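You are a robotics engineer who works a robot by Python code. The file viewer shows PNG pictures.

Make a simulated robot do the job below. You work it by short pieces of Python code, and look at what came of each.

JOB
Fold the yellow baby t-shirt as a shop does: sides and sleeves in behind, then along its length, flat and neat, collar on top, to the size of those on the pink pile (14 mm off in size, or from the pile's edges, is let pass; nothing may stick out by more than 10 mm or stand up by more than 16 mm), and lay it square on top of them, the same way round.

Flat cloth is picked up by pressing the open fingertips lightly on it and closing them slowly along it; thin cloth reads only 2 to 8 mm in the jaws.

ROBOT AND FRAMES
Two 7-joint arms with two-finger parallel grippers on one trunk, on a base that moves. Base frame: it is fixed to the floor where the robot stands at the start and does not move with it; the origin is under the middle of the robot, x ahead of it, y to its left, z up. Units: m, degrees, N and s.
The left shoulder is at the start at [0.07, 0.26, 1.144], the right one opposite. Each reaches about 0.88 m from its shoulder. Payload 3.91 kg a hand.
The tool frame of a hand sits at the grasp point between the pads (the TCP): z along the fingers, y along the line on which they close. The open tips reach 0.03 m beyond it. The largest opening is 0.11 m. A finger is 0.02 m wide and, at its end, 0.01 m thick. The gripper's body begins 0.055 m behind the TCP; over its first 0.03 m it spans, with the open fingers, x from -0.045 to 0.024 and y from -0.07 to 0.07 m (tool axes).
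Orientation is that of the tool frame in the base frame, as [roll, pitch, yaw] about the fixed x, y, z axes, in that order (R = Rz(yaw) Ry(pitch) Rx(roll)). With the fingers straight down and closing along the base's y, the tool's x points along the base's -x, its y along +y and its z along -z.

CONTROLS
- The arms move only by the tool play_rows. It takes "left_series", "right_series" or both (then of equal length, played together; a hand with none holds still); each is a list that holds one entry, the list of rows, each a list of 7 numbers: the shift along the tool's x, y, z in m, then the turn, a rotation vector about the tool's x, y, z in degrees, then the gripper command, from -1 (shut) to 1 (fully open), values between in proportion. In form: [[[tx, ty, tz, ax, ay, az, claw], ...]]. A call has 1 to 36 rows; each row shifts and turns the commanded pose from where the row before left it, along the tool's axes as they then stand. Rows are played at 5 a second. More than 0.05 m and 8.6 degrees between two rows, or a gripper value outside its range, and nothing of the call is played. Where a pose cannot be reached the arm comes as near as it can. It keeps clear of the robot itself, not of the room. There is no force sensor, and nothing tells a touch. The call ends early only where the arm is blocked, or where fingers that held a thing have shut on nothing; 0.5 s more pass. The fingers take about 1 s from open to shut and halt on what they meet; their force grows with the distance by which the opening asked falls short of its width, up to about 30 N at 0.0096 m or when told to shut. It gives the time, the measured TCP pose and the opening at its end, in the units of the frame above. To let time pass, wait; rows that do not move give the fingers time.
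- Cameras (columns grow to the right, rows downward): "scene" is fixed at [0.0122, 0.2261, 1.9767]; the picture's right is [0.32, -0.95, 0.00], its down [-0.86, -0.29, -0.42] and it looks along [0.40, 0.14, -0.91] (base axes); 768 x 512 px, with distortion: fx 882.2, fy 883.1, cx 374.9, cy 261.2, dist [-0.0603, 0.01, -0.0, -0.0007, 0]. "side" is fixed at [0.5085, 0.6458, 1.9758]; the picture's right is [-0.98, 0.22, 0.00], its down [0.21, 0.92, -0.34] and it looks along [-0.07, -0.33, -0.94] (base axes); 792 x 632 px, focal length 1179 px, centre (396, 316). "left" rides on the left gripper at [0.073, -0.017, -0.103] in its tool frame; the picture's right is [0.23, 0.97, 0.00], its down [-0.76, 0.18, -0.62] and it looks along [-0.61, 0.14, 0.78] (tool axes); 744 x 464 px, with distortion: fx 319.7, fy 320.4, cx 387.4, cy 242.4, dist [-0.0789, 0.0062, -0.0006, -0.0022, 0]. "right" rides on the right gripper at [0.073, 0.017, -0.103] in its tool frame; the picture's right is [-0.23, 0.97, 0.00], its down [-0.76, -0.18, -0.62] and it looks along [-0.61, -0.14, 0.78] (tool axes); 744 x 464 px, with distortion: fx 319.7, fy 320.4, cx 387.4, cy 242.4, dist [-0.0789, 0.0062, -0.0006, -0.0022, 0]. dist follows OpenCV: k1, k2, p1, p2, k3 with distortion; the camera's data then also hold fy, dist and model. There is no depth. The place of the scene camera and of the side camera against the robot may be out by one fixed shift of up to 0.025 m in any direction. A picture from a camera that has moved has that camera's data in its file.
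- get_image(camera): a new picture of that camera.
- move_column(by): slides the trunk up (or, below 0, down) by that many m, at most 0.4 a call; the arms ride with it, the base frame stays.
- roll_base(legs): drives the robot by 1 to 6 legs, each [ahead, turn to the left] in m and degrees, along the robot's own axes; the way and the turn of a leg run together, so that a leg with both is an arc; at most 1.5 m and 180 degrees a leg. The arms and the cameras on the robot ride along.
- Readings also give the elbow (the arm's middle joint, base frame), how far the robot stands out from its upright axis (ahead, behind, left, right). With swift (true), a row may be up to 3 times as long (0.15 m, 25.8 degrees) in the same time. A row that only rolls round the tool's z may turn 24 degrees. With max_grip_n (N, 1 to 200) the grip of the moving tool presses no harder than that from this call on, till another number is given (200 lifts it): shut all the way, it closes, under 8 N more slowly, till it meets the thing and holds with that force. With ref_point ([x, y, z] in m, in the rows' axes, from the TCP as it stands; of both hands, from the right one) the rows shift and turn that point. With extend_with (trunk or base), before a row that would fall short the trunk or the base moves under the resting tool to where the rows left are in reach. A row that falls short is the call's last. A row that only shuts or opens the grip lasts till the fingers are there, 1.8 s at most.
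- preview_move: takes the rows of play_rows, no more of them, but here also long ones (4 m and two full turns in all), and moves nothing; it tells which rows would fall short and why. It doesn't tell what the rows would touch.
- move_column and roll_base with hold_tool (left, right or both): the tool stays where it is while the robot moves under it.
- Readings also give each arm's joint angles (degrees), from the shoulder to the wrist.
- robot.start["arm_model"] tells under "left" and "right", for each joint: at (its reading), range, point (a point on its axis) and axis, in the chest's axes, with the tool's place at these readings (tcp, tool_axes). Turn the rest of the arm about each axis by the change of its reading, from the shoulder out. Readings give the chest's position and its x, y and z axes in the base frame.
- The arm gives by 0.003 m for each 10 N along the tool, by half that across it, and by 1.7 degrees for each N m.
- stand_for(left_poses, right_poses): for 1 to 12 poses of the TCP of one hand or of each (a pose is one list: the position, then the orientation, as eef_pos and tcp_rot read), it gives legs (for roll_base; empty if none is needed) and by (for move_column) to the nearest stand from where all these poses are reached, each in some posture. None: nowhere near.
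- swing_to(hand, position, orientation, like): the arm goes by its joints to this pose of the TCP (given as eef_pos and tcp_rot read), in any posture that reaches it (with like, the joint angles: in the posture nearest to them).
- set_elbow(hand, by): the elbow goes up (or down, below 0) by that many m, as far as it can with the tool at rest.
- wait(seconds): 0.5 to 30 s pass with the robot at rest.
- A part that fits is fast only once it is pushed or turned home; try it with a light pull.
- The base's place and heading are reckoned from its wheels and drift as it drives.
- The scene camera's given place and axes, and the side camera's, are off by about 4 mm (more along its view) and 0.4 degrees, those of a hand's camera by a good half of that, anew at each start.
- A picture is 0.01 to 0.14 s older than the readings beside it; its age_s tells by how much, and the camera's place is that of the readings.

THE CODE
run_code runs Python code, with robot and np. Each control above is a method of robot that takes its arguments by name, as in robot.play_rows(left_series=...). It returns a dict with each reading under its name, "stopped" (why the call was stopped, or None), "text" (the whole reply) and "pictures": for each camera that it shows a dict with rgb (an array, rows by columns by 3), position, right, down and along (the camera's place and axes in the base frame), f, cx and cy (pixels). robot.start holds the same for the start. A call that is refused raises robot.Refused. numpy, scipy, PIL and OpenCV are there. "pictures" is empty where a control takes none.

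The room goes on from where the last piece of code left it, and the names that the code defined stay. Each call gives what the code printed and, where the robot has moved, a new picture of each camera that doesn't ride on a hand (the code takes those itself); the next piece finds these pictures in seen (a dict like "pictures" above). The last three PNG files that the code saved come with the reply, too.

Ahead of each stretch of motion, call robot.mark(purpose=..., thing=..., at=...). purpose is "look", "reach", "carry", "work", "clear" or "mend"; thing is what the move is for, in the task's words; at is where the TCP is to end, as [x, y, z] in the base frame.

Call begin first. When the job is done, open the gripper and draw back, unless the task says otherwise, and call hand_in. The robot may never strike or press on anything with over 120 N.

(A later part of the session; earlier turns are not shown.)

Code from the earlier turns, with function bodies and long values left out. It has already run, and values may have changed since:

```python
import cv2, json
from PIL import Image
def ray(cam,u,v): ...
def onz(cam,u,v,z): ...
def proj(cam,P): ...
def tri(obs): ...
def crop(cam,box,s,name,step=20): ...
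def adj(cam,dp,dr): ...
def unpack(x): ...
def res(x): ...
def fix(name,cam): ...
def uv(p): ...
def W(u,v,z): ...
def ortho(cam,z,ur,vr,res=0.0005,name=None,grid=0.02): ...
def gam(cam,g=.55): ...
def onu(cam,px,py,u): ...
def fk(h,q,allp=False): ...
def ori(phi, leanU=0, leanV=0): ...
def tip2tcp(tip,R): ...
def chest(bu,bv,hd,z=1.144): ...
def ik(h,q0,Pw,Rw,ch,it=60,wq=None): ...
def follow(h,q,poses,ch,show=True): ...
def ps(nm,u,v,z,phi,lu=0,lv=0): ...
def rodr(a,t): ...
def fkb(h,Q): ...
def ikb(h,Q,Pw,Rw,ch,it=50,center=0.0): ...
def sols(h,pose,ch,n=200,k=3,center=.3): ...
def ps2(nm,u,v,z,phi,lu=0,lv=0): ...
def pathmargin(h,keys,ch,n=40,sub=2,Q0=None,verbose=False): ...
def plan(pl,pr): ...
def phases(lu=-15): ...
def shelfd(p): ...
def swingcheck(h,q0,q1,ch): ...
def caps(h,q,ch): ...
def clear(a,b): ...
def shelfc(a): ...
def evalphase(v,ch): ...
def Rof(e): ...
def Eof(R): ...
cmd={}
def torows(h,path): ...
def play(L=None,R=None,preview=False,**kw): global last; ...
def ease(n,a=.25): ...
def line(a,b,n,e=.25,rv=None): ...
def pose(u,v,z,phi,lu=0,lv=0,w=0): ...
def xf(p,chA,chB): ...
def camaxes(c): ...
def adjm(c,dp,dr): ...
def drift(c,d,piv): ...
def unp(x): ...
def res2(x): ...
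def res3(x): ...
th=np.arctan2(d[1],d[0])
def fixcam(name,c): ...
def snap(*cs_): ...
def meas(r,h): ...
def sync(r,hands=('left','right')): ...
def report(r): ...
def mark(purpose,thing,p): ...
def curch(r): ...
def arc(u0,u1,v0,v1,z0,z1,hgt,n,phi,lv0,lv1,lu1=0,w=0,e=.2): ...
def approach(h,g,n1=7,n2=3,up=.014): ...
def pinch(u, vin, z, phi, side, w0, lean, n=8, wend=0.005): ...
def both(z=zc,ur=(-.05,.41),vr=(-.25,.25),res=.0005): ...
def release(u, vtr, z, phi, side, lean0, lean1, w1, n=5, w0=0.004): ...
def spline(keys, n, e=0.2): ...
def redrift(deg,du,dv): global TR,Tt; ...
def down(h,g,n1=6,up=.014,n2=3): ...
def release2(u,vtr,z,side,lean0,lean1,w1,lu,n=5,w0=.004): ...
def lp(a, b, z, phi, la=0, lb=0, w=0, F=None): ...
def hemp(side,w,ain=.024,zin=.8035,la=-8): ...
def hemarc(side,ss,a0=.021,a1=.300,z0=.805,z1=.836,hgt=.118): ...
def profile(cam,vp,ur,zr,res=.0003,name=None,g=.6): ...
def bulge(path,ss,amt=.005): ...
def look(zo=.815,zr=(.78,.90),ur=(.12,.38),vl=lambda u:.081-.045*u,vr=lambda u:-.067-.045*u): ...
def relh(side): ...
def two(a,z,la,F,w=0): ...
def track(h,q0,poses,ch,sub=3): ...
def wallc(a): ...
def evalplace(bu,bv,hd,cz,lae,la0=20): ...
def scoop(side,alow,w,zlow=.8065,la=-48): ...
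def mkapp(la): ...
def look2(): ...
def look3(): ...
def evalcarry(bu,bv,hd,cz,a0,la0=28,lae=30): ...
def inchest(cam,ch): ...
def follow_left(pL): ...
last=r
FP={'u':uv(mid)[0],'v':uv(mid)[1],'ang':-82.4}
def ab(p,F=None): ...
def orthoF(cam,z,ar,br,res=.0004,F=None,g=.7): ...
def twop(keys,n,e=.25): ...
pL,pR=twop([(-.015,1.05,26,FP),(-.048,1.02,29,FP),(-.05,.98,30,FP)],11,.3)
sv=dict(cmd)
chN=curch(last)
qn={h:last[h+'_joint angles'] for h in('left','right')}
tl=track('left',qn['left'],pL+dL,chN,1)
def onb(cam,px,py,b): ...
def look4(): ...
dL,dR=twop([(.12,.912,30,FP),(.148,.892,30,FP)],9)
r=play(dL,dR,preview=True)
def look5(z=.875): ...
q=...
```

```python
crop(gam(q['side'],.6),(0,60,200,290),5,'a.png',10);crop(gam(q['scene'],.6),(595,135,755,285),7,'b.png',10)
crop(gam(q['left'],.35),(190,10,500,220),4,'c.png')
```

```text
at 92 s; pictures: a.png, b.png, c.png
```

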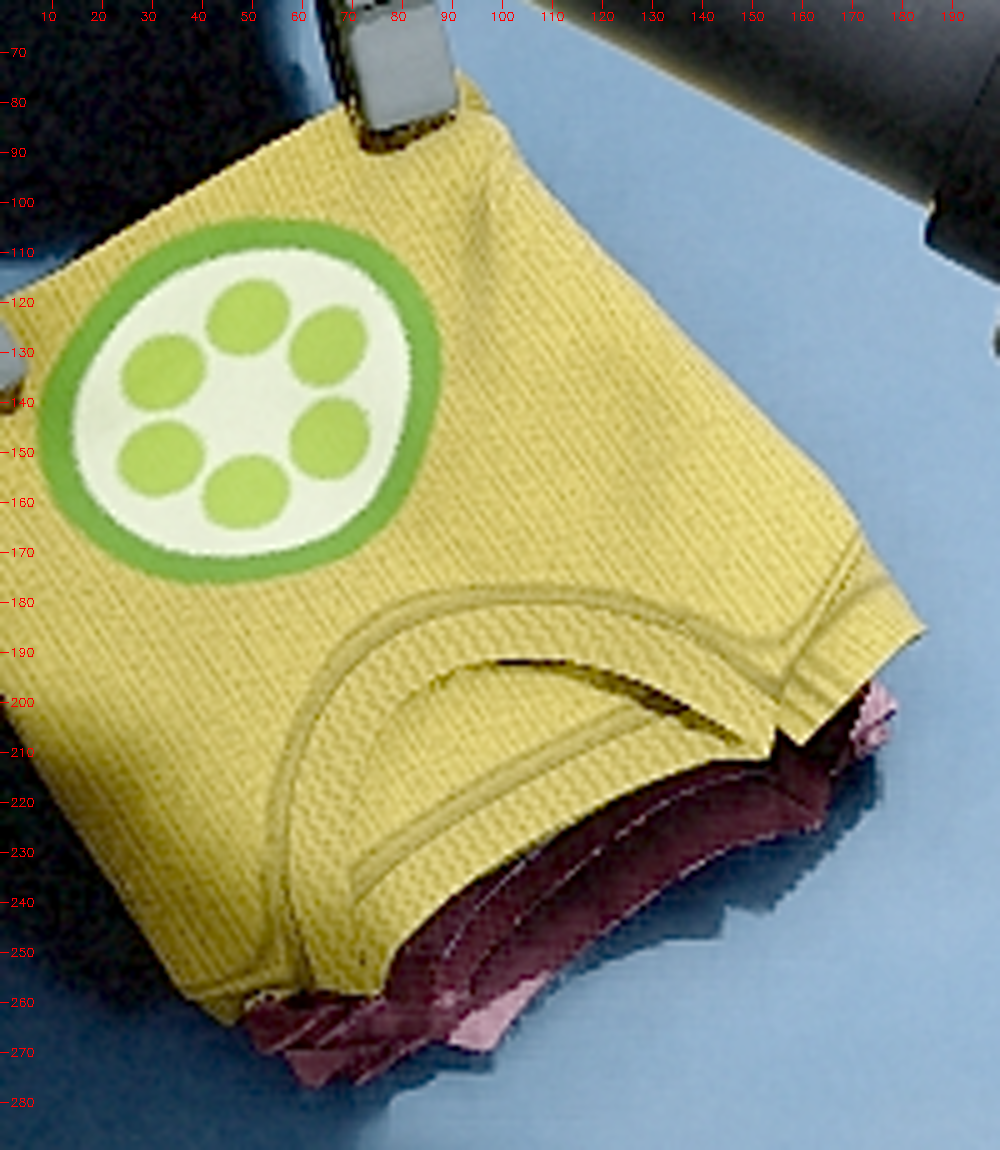

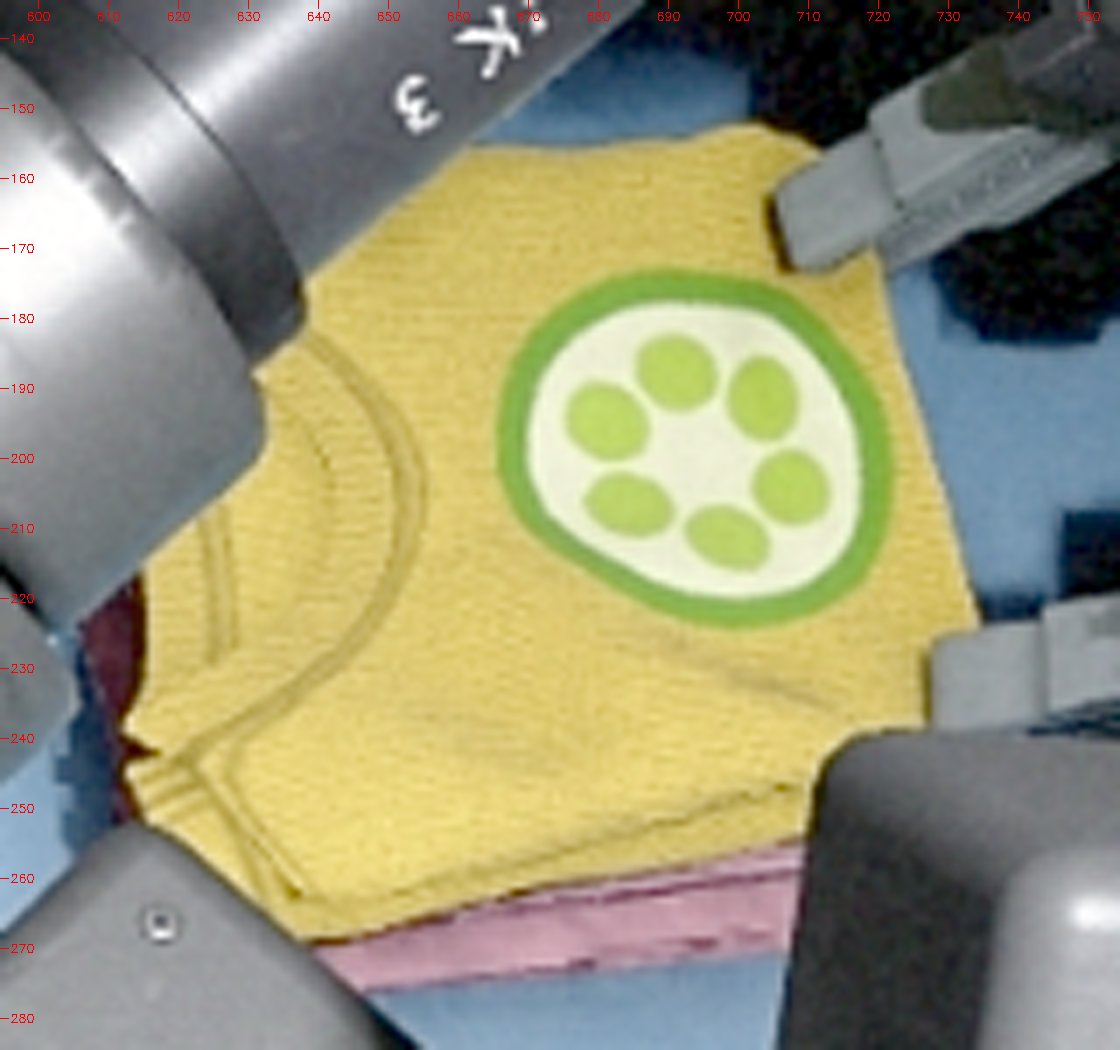

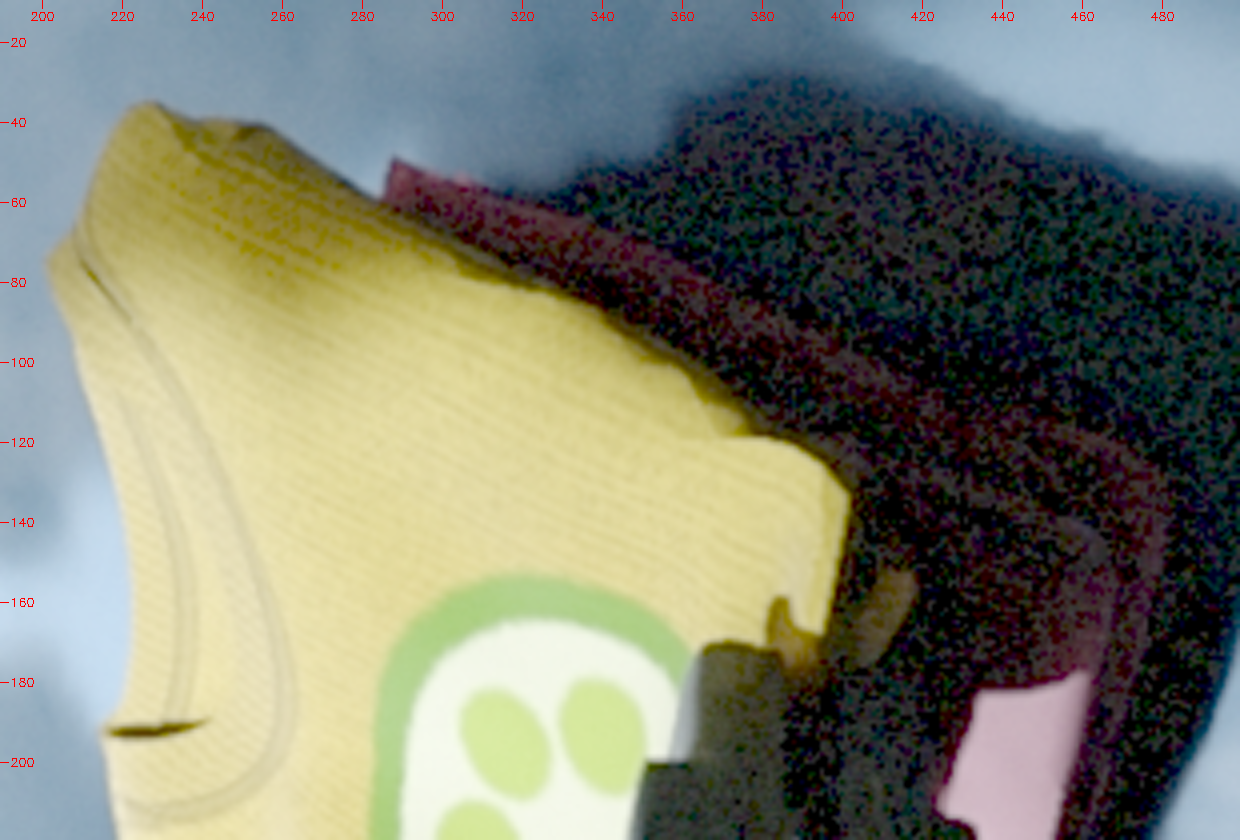

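```python
def T(d):
    for nm,o in d.items():
        p,e=tri([(q[c],x,y) for c,x,y in o]);print(nm,ab(p),e)
T(dict(colNear=[('scene',612,238.3),('side',153.5,211)],colNear2=[('scene',612,238.3),('side',153.5,211),('right',573,67),('left',215,191)],
 colFar=[('side',75.5,258),('left',201,75),('right',551,172)],shFar=[('side',36,259),('left',226,35)],
 hemIn=[('scene',612,245),('side',159.5,208.5)],shNear=[('scene',637.5,262.5),('side',171,167)],neck=[('scene',622,243.5),('side',155,189)],
 d1=[('scene',691,187.5),('side',31.5,150.8),('left',315.5,195)],d2=[('scene',703.5,191),('side',32,133.5),('left',340,193)],d3=[('scene',707.5,204),('side',49,122.7),('right',447,199)],
 d4=[('scene',698.3,211),('side',65.2,128.5),('right',463,196)],d5=[('scene',684.2,206.3),('side',65.3,146.7),('right',459,214)],d6=[('scene',681,194.5),('side',48.5,157.7),('left',309,223)],
 limeL=[('scene',666,198),('side',62,172)],collarlow=[('scene',655,204),('side',75,183)],farcorner=[('scene',702,152.5),('left',388,120)]))
for c,p,z in [('side',(184.5,185.5),.865),('side',(184.5,185.5),.875),('side',(165,155),.875),('side',(140,130),.88),('side',(46,264),.865),('side',(0,199),.87),('left',(252,40),.862),('left',(330,84),.872)]: print(c,p,ab(onz(q[c],*p,z)))
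```

```text
colNear [-15.  -33.9 870.4] [0.3, 0.3]
colNear2 [-14.6 -33.  869.5] [0.4, 1.0, 0.8, 0.7]
colFar [-11.1  58.9 875.1] [1.7, 1.0, 1.1]
shFar [ 12.9  88.6 873.8] [0.2, 0.2]
hemIn [-14.6 -41.1 864.6] [0.6, 0.6]
shNear [ 11.1 -76.1 875.1] [1.0, 1.0]
neck [ -4.9 -48.1 883.1] [2.4, 2.4]
d1 [107.5  25.5 891. ] [3.8, 2.0, 2.6]
d2 [123.3  21.1 886.6] [6.2, 6.1, 11.9]
d3 [119.1  -9.7 891.7] [5.2, 6.9, 11.2]
d4 [106.1 -16.  893. ] [2.0, 2.7, 2.7]
d5 [ 98.1  -0.1 883.9] [4.1, 4.1, 8.1]
d6 [ 96.1  12.4 887.7] [3.5, 6.3, 9.4]
limeL [ 74.3  15.4 879.7] [0.5, 0.5]
collarlow [ 59.2  11.4 872.8] [0.7, 0.7]
farcorner [139.8  78.  891. ] [1.9, 1.9]
side (184.5, 185.5) [ -8.7 -76.2 865. ]
side (184.5, 185.5) [-13.8 -74.6 875. ]
side (165, 155) [ 27.6 -79.  875. ]
side (140, 130) [ 65.  -74.6 880. ]
side (46, 264) [  6.6  83.9 865. ]
side (0, 199) [ 94.3  81.5 870. ]
left (252, 40) [ 21.8  87.8 862. ]
left (330, 84) [ 91.6  80.6 872. ]
at 92 s; pictures: none, as the robot has not moved
```

```python
FQ=dict(FP);t_=np.radians(FP['ang']);FQ['u']+=-.002*-np.sin(t_);FQ['v']+=-.002*np.cos(t_)
dL,dR=twop([(.158,.885,30,FQ)],3,0)
def tw(a,z,la,w): return two(a,z,la,FQ,w)
ks=[tw(.160,.887,29,.016),tw(.163,.889,27,.028),tw(.170,.892,24,.040),tw(.180,.899,20,.046),tw(.186,.915,15,.046),tw(.184,.935,10,.046),tw(.178,.948,6,.046)]
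rL=dL+[k[0] for k in ks];rR=dR+[k[1] for k in ks]
print('camera u',[round(1000*uv(p[0]+p[1]@[.097,-.017,-.11])[0]) for p in rL])
r=play(rL,rR,preview=True)
if 'every row' in r['text']:
    mark('carry','folded yellow t-shirt, square on the pink pile',dR[-1])
    play(dL,dR)
    mark('clear','folded yellow t-shirt',rR[-1])
    play(rL[3:],rR[3:]);q=look5()
```

```text
camera u [379, 379, 379, 379, 379, 379, 379, 378, 376, 374]
every row is in reach
t 93.4 stopped None chest z 1.1433
left tip [ 280.6 -461.1  884.7] off [ 0.4  0.2 -0.3] ang [-0.1 -0.2 -0.2] open 0.0044 q [111.9, -4.8, -146.1, 73.3, -72.7, 51.8, 22.5] el [ 0.22 -0.39  1.26]
right tip [ 177.5 -474.4  884.5] off [ 0.5  0.6 -0.4] ang [-0.1  0.2 -0.1] open 0.0032 q [97.2, 4.5, -104.4, 91.8, -42.9, 18.9, 135.8] el [-0.11 -0.73  1.18]
t 95.3 stopped None chest z 1.1436
left tip [ 283.  -480.4  949.1] off [-0.   0.8  1.1] ang [-0.3 -0.3 -0.1] open 0.0466 q [121.6, 15.3, -126.2, 95.4, -67.0, 29.8, 38.2] el [ 0.29 -0.28  1.32]
right tip [ 180.1 -493.8  948.2] off [0.4 0.9 0.2] ang [ 0.2  0.1 -0.1] open 0.0455 q [113.5, -2.7, -105.3, 97.6, -53.7, 11.3, 142.7] el [-0.09 -0.67  1.29]
at 95 s; pictures: scene, side, a.png, b.png, c.png
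```

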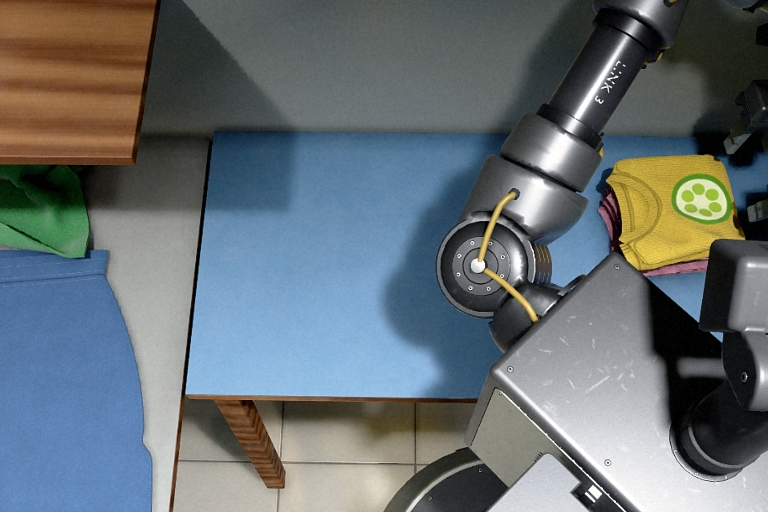

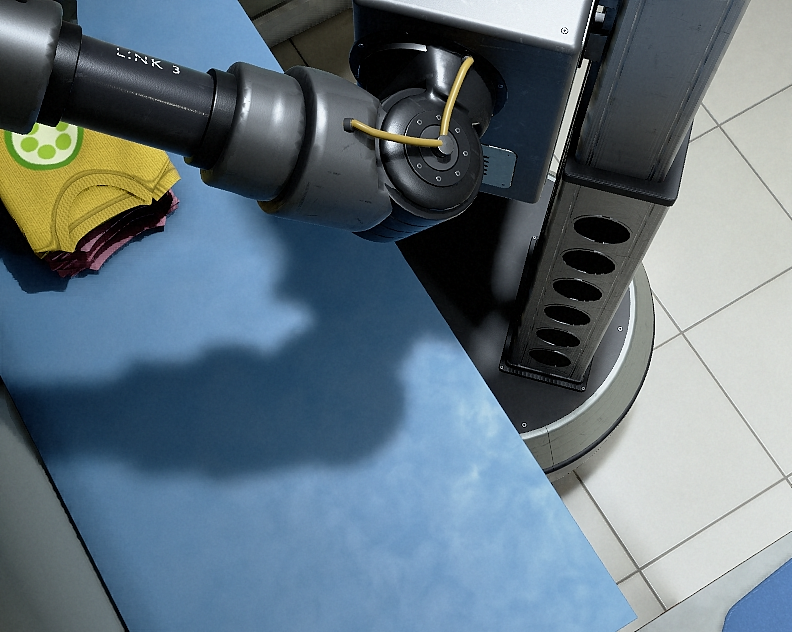

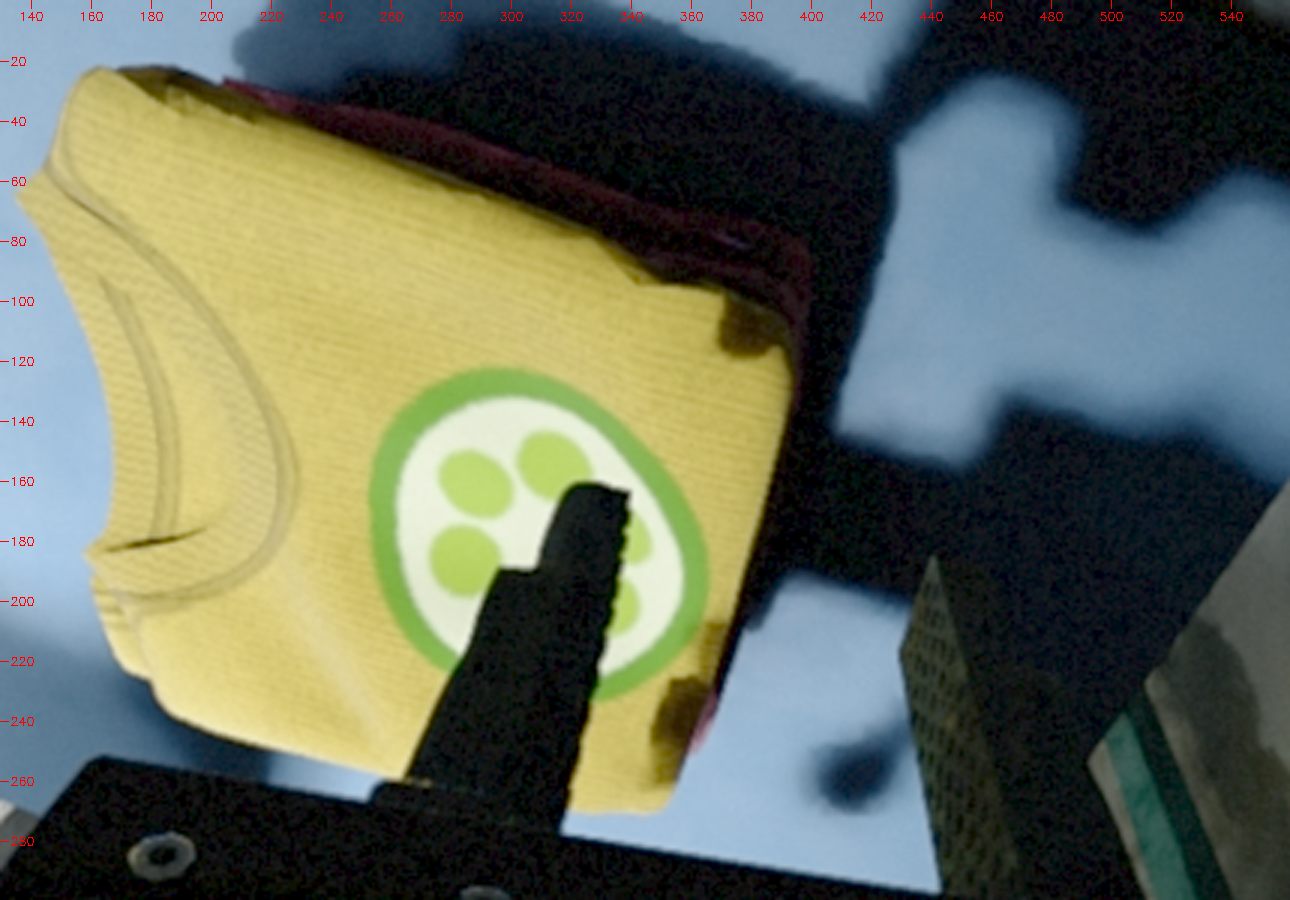

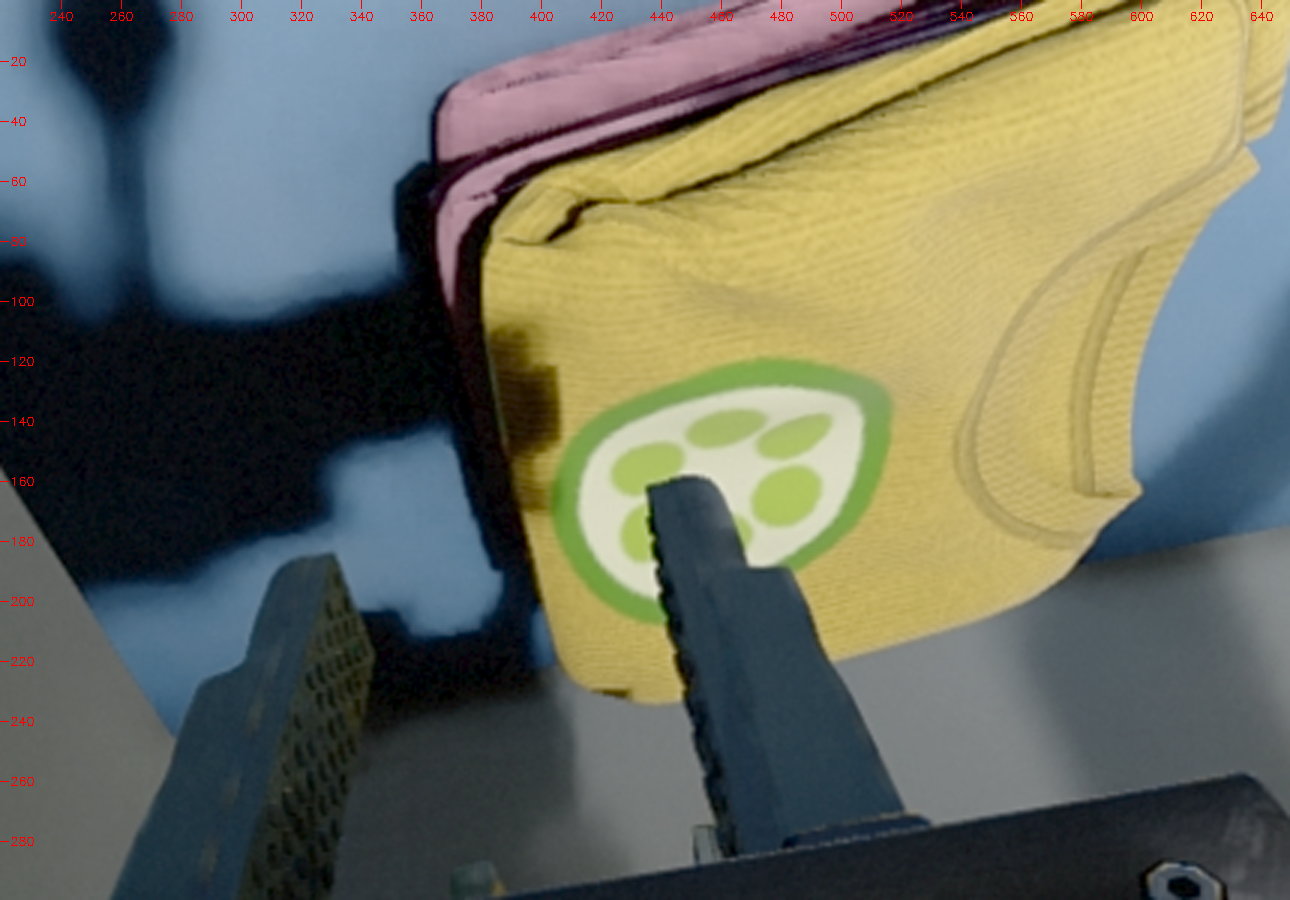

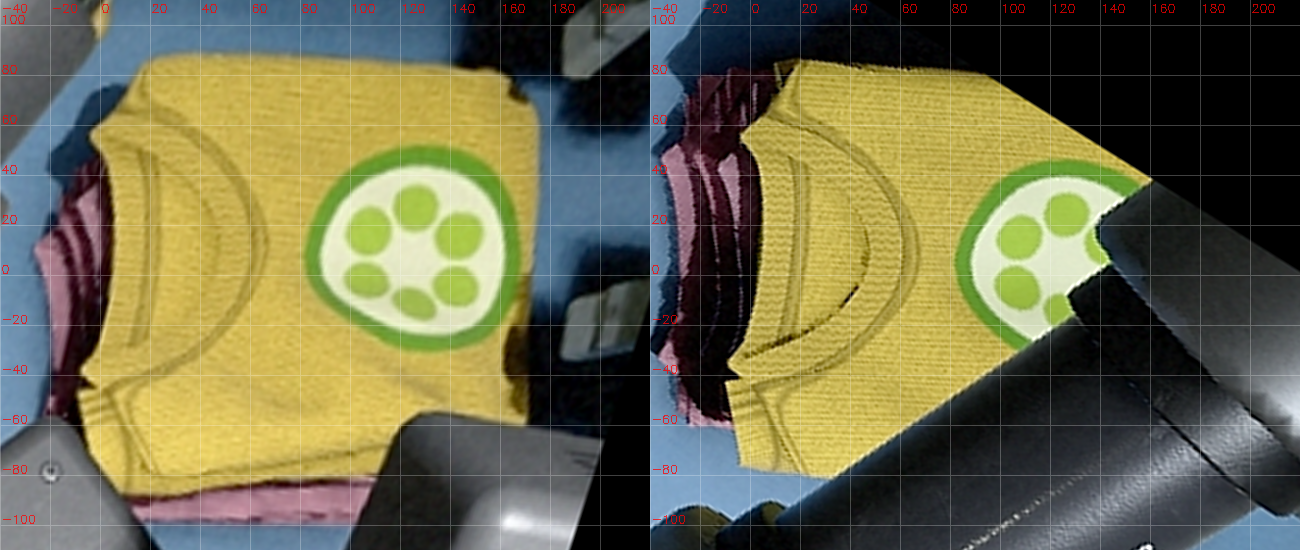

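```python
def wallp(side,bface,z,sp,a=.058,w=.05):
    # fingers side by side along a; bface = where their inner lower edge stands, z = its height
    s_=np.radians(sp);bc=bface+side*.01*np.cos(s_);zc_=z-side*.01*np.sin(s_)
    return lp(a,bc,zc_,side*90,0,sp,w,FP)
def mk(sl,sr):
    pL=spline([cmd['left'],wallp(1,.082,.935,sl+3,.10),wallp(1,.098,.895,sl),wallp(1,.098,.8595,sl)],11)
    pR=spline([cmd['right'],wallp(-1,-.082,.935,sr,.10),wallp(-1,-.093,.895,sr),wallp(-1,-.093,.8605,sr)],11)
    qL=line(pL[-1],wallp(1,.071,.8595,sl),8);qR=line(pR[-1],wallp(-1,-.057,.8605,sr),8)
    return pL,pR,qL,qR
for sl,sr in [(-18,-12),(-18,-16),(-18,-20)]:
    pL,pR,qL,qR=mk(sl,sr);print(sl,sr,max(round(1000*uv(p[0]+p[1]@[.097,-.017,-.097])[0]) for p in pL),end=' ')
    r=play(pL+qL,pR+qR,preview=True)
chN=curch(last);qn={h:last[h+'_joint angles'] for h in('left','right')}
tl=track('left',qn['left'],pL+qL,chN,1);print([round(1000*caps('left',x[0],chN)[7,0]) for x in tl])
```

```text
-18 -12 378 every row is in reach
-18 -16 378 every row is in reach
-18 -20 378 every row is in reach
[286, 291, 297, 303, 309, 315, 323, 333, 340, 345, 346, 346, 345, 343, 341, 339, 337, 336, 335]
at 95 s; pictures: scene, side
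```

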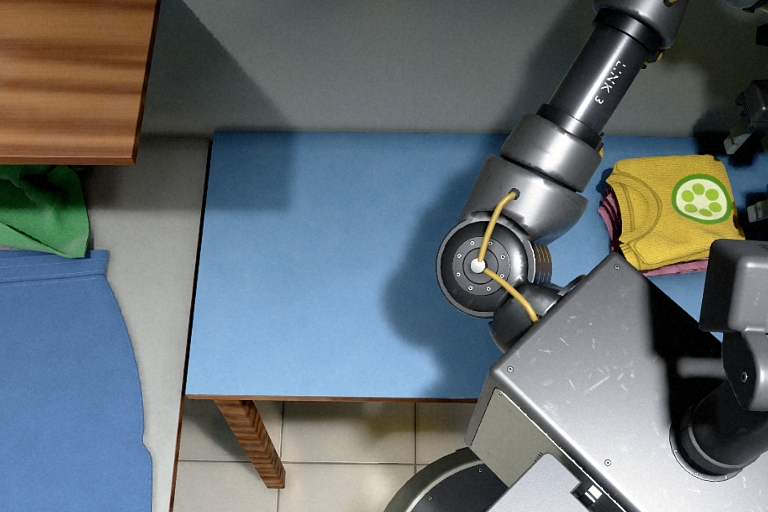

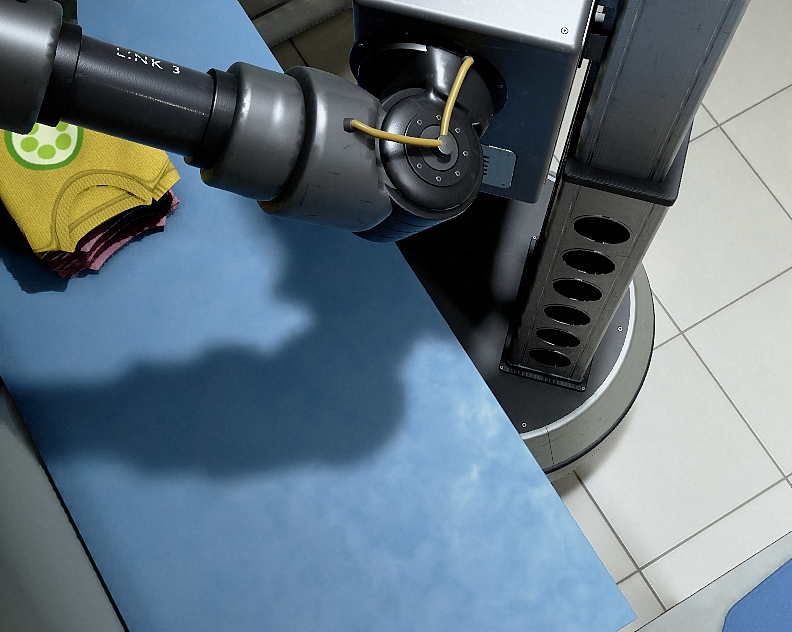

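```python
bu0,bv0=uv(chN[0])[:2];hd0=np.degrees(np.arctan2(*chN[1][[1,0],0])-th);print(bu0,bv0,hd0)
pL,pR,qL,qR=mk(-18,-12)
for d,dh in [(.05,0),(.07,0),(.09,0),(.05,5),(.07,4),(.03,8)]:
    h=np.radians(hd0+dh/2);c=chest(bu0-d*np.cos(h),bv0-d*np.sin(h),hd0+dh)
    tl=track('left',qn['left'],[pL[5],pL[-1],qL[-1]],c,2);tr=track('right',qn['right'],[pR[5],pR[-1],qR[-1]],c,2)
    print(d,dh,'elbow u',[round(1000*caps('left',x[0],c)[7,0]) for x in tl],'m',[round(x[1]) for x in tl],[round(x[1]) for x in tr],'clr',[round(1000*clear(caps('left',a[0],c),caps('right',b[0],c))) for a,b in zip(tl,tr)])
```

```text
-0.22813991882575888 -0.2235958042965009 -46.32804120424655
0.05 0 elbow u [280, 311, 302] m [16, 15, 15] [11, 6, 3] clr [71, 90, 30]
0.07 0 elbow u [265, 296, 288] m [16, 15, 15] [11, 7, 3] clr [69, 89, 30]
0.09 0 elbow u [250, 281, 274] m [16, 16, 16] [10, 7, 3] clr [67, 89, 29]
0.05 5 elbow u [261, 293, 285] m [17, 17, 17] [15, 11, 8] clr [68, 87, 27]
0.07 4 elbow u [249, 282, 274] m [17, 17, 16] [15, 11, 7] clr [67, 87, 28]
0.03 8 elbow u [264, 297, 288] m [18, 17, 17] [13, 9, 10] clr [68, 85, 26]
at 95 s; pictures: none, as the robot has not moved
```

```python
mark('mend','yellow t-shirt, sides spread too wide',wallp(-1,-.093,.8605,-12))
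r=robot.roll_base(legs=[[-.04,6]]);last=r;sync(r);report(r)
q=snap('left','right','side','scene')
ims=[orthoF(q[c],.875,(-.04,.22),(-.11,.11),.0004,g=.7) for c in('scene','side','left','right')]
Image.fromarray(np.vstack([np.hstack(ims[:2]),np.hstack(ims[2:])])).save('a.png')
for h in('left','right'): print(ab(cmd[h][0]+.03*cmd[h][1][:,2]))
```

```text
t 96.9 stopped None chest z 1.1435
left tip [ 279.3 -397.1  947.9] off [0. 0. 0.] ang [0. 0. 0.] open 0.0466 q [121.5, 15.3, -126.3, 95.1, -67.1, 30.0, 38.0] el [ 0.26 -0.19  1.32]
right tip [ 177.8 -421.5  947.2] off [0. 0. 0.] ang [0. 0. 0.] open 0.0455 q [113.5, -2.8, -105.2, 97.6, -53.8, 11.2, 142.8] el [-0.07 -0.63  1.29]
[ 94.4  53.6 947.9]
[105.1 -50.2 947.2]
at 97 s; pictures: scene, side, a.png
```

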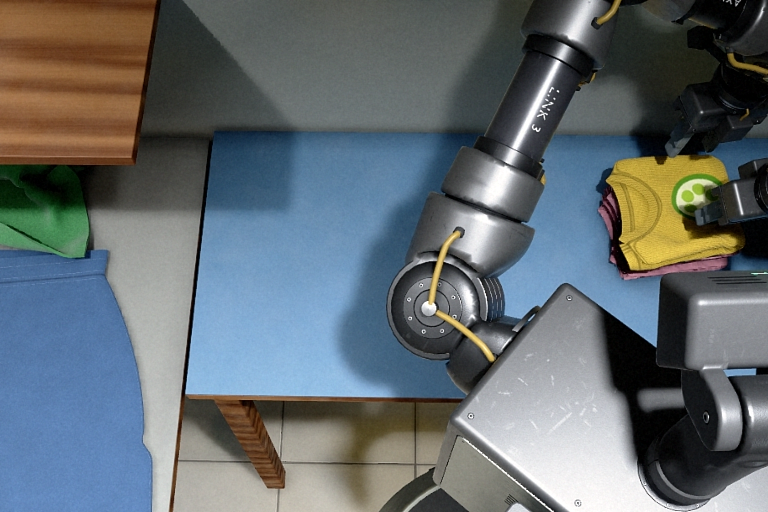

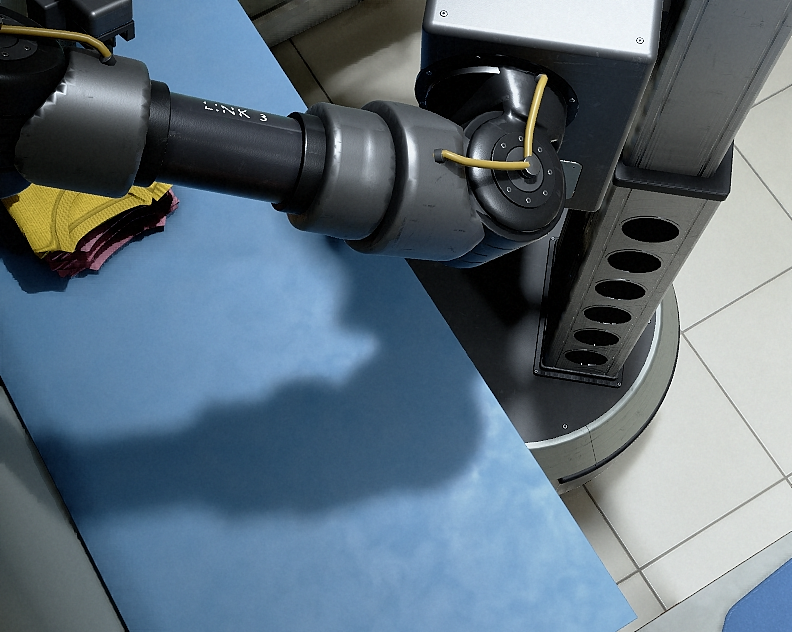

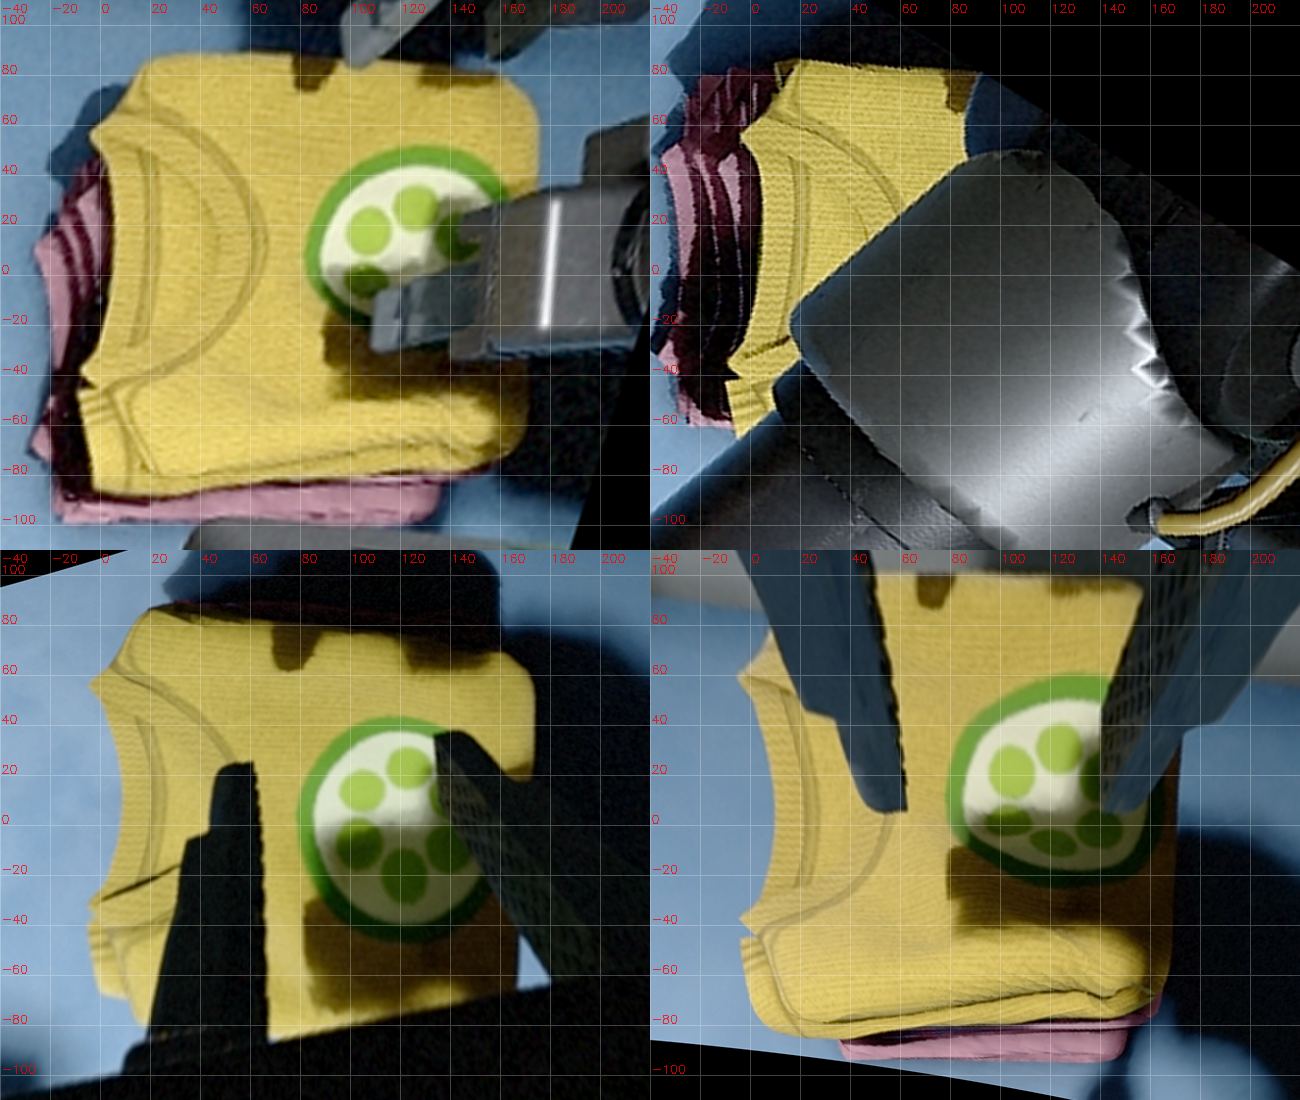

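```python
import inspect
for h in cmd: print(h, ab(cmd[h][0]), cmd[h][2])
q=snap('scene','side','left','right')
look5(0.875)
```

```text
left [ 97.6  52.9 977.7] 0.046
right [109.1 -59.  975.6] 0.046
at 97 s; pictures: a.png, b.png, c.png
```

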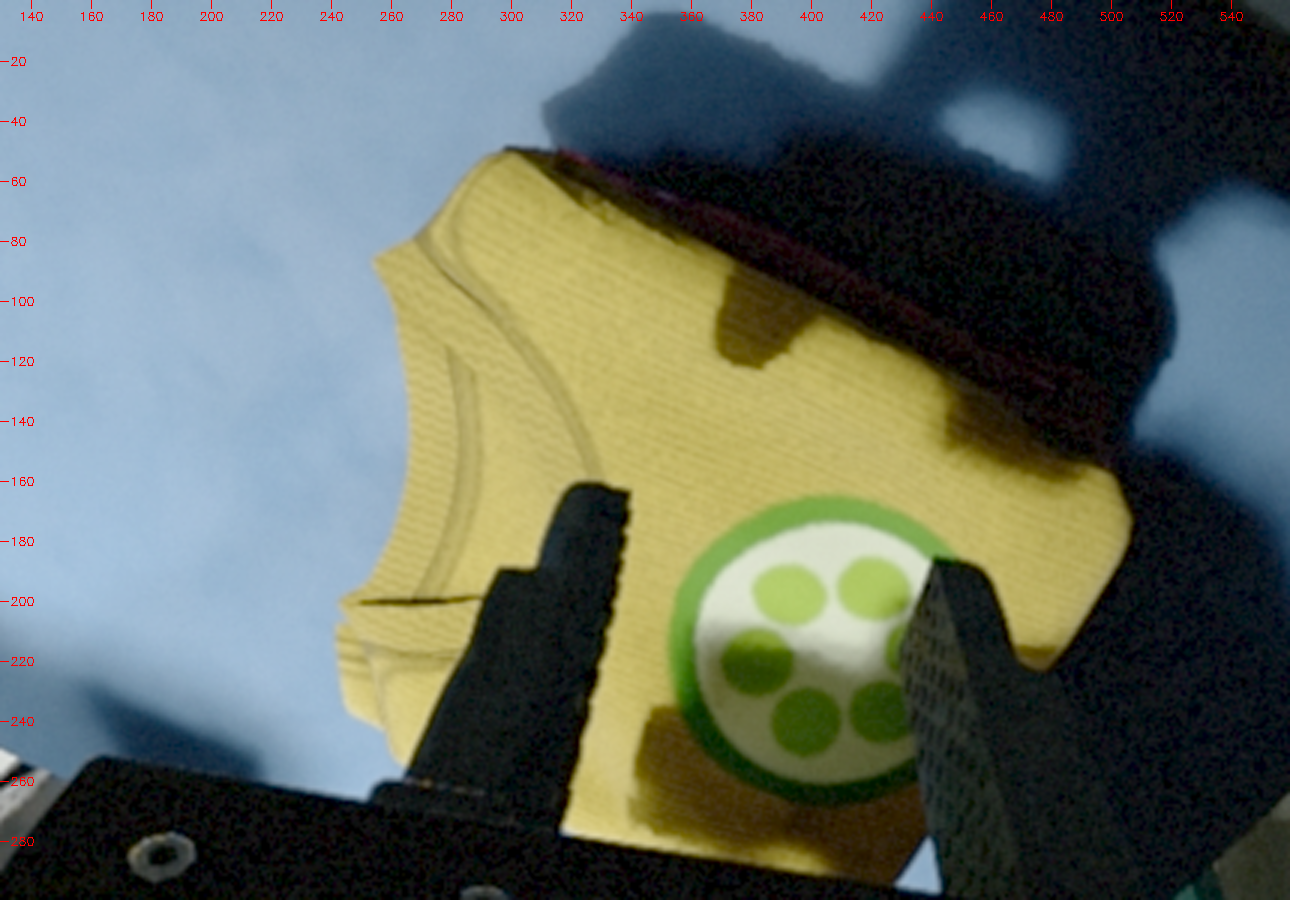

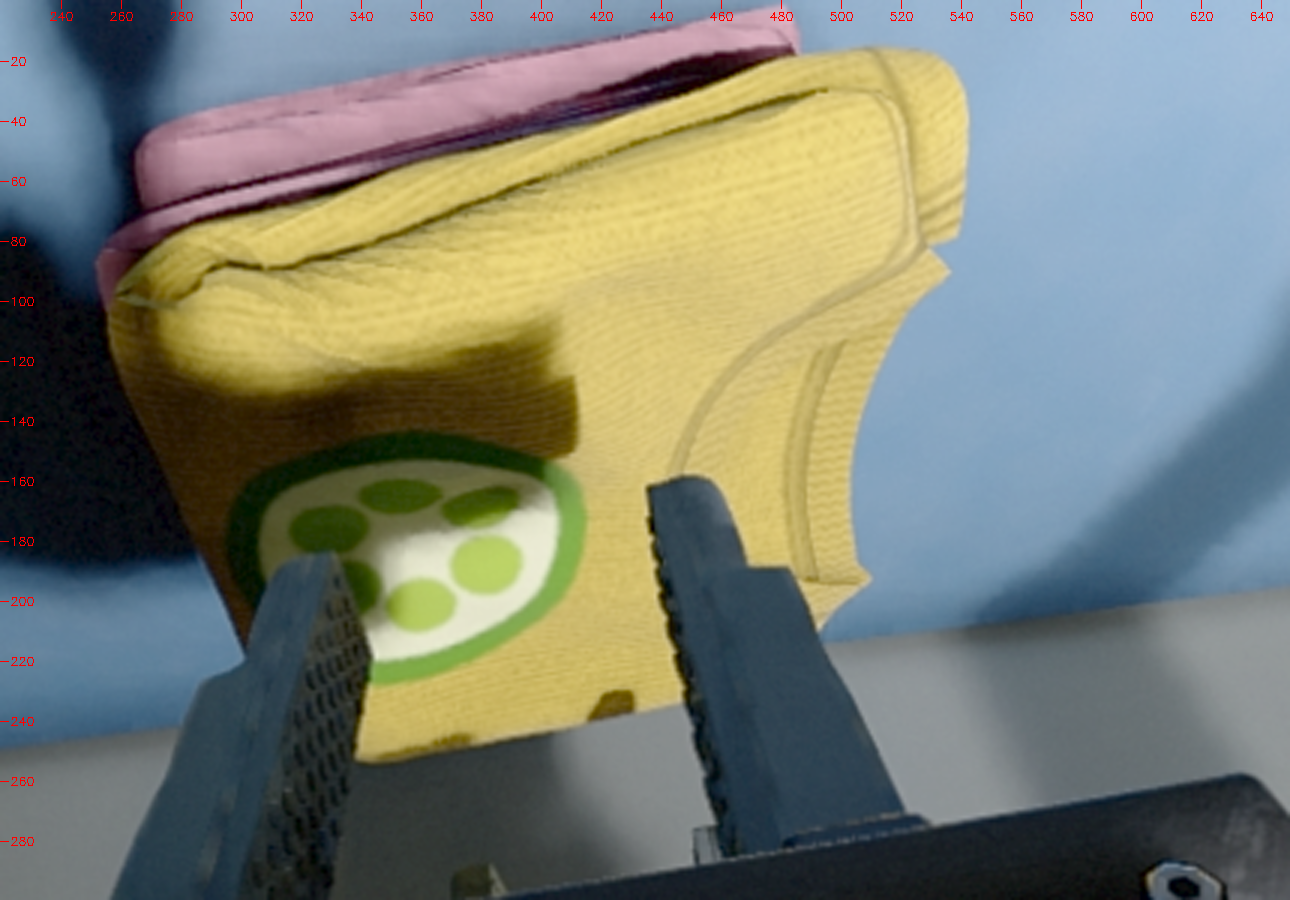

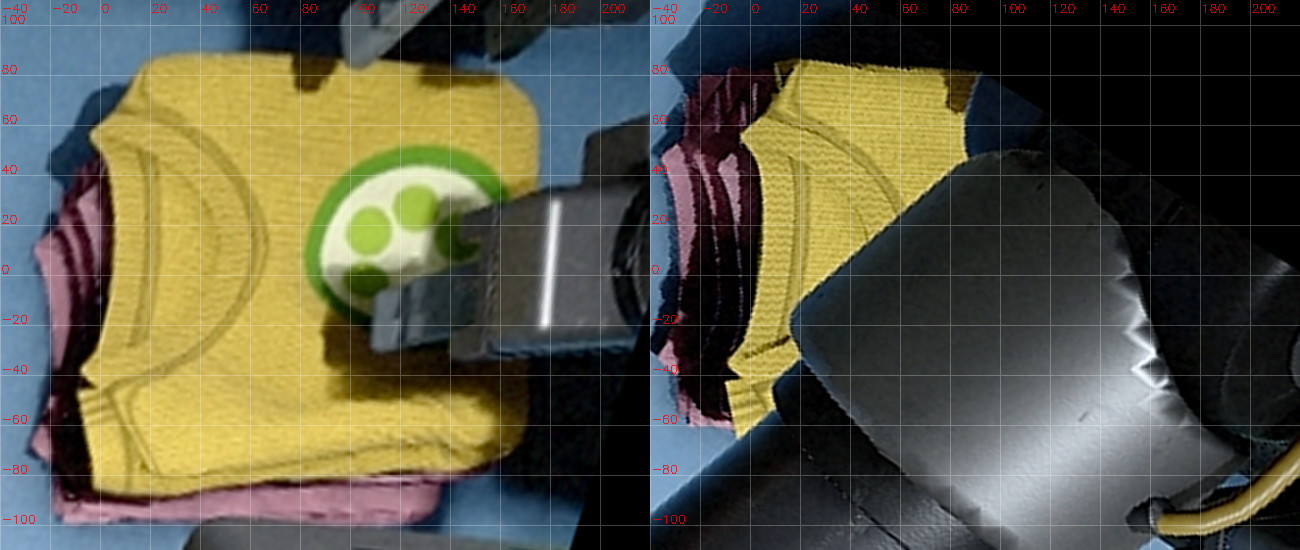

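```python
print(FP)
def mk2(sl,sr):
    pL=spline([cmd['left'],wallp(1,.090,.925,sl+3,.070),wallp(1,.098,.890,sl),wallp(1,.098,.8595,sl)],10)
    pR=spline([cmd['right'],wallp(-1,-.086,.925,sr,.070),wallp(-1,-.094,.890,sr),wallp(-1,-.094,.8605,sr)],10)
    qL=line(pL[-1],wallp(1,.075,.8595,sl),7);qR=line(pR[-1],wallp(-1,-.064,.8605,sr),7)
    return pL,pR,qL,qR
pL,pR,qL,qR=mk2(-18,-12)
play(pL+qL,pR+qR,preview=True)
for p in pL+qL[-1:]:
    c=p[0]+p[1]@np.array([.097,-.017,-.103]); print(np.round(uv(p[0]),3),np.round(uv(c),3))
```

```text
{'u': np.float64(0.21365949464766473), 'v': np.float64(-0.3106625294496482), 'ang': -82.4}
every row is in reach
[ 0.282 -0.398  0.978] [ 0.37  -0.371  1.087]
[ 0.29  -0.392  0.976] [ 0.373 -0.366  1.089]
[ 0.3   -0.385  0.973] [ 0.376 -0.359  1.09 ]
[ 0.307 -0.377  0.967] [ 0.378 -0.352  1.088]
[ 0.312 -0.371  0.96 ] [ 0.378 -0.345  1.084]
[ 0.316 -0.363  0.95 ] [ 0.378 -0.338  1.075]
[ 0.318 -0.356  0.932] [ 0.377 -0.331  1.059]
[ 0.319 -0.355  0.912] [ 0.376 -0.33   1.04 ]
[ 0.319 -0.355  0.897] [ 0.376 -0.33   1.025]
[ 0.319 -0.355  0.891] [ 0.376 -0.33   1.019]
[ 0.296 -0.358  0.891] [ 0.354 -0.333  1.019]
at 97 s; pictures: scene, side
```

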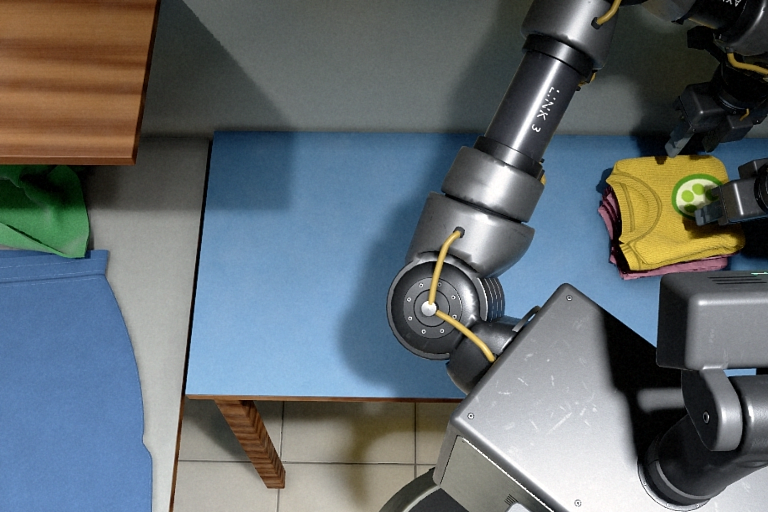

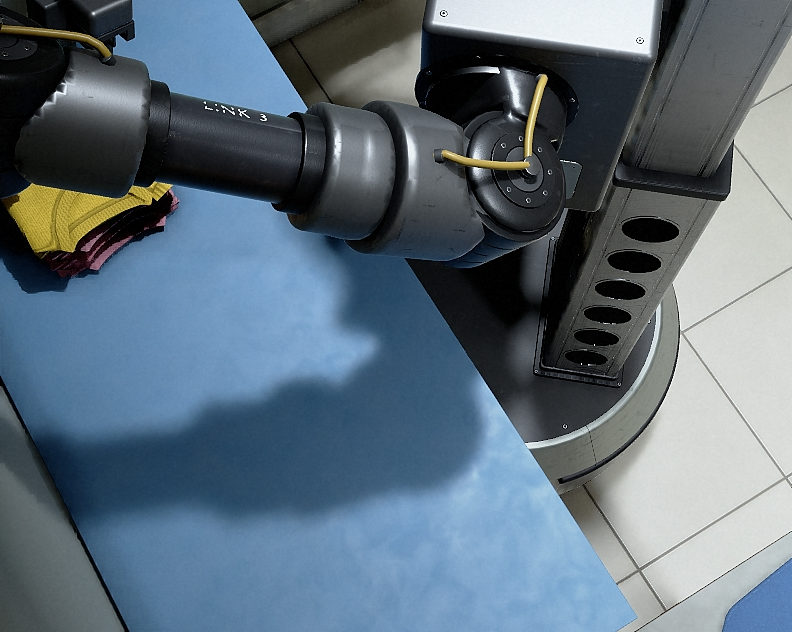

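```python
ch=curch(last)
tl=track('left',last['left_joint angles'],pL+qL,ch);tr=track('right',last['right_joint angles'],pR+qR,ch)
ok=True
for (a,ma),(b,mb) in list(zip(tl,tr))[::2]:
    A=caps('left',a,ch);B=caps('right',b,ch)
    print(round(ma,1),round(mb,1),'clear',round(clear(A,B),3),'wall',round(wallc(A),3),'elbow',np.round(A[7,:3],3))
```

```text
18.6 19.8 clear 0.047 wall 0.016 elbow [ 0.261 -0.195  1.327]
18.2 16.6 clear 0.071 wall 0.012 elbow [ 0.268 -0.179  1.328]
17.5 13.9 clear 0.079 wall 0.01 elbow [ 0.277 -0.168  1.321]
16.8 11.4 clear 0.086 wall 0.012 elbow [ 0.286 -0.168  1.302]
16.8 11.7 clear 0.087 wall 0.012 elbow [ 0.296 -0.176  1.274]
16.8 11.5 clear 0.085 wall 0.013 elbow [ 0.297 -0.177  1.269]
16.9 10.7 clear 0.067 wall 0.021 elbow [ 0.294 -0.182  1.271]
17.0 9.8 clear 0.048 wall 0.03 elbow [ 0.292 -0.186  1.273]
17.1 9.3 clear 0.037 wall 0.035 elbow [ 0.29  -0.189  1.274]
at 97 s; pictures: none, as the robot has not moved
```

```python
mark('mend','yellow t-shirt: square up its sides',qL[-1])
r=play(pL,pR)
q=look5()
```

```text
t 99.3 stopped None chest z 1.144
left tip [ 327.6 -352.9  863.4] off [-0.3  1.2  0.8] ang [-0.3 -0.  -0.1] open 0.0494 q [113.7, 20.8, -129.3, 108.6, -66.4, -2.0, 40.6] el [ 0.3  -0.18  1.27]
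right tip [ 118.4 -381.1  858.2] off [-0.   0.7 -0.3] ang [0.  0.  0.1] open 0.0485 q [108.1, -12.3, -109.3, 106.2, -58.9, -0.5, 160.5] el [-0.04 -0.58  1.25]
at 99 s; pictures: scene, side, a.png, b.png, c.png
```

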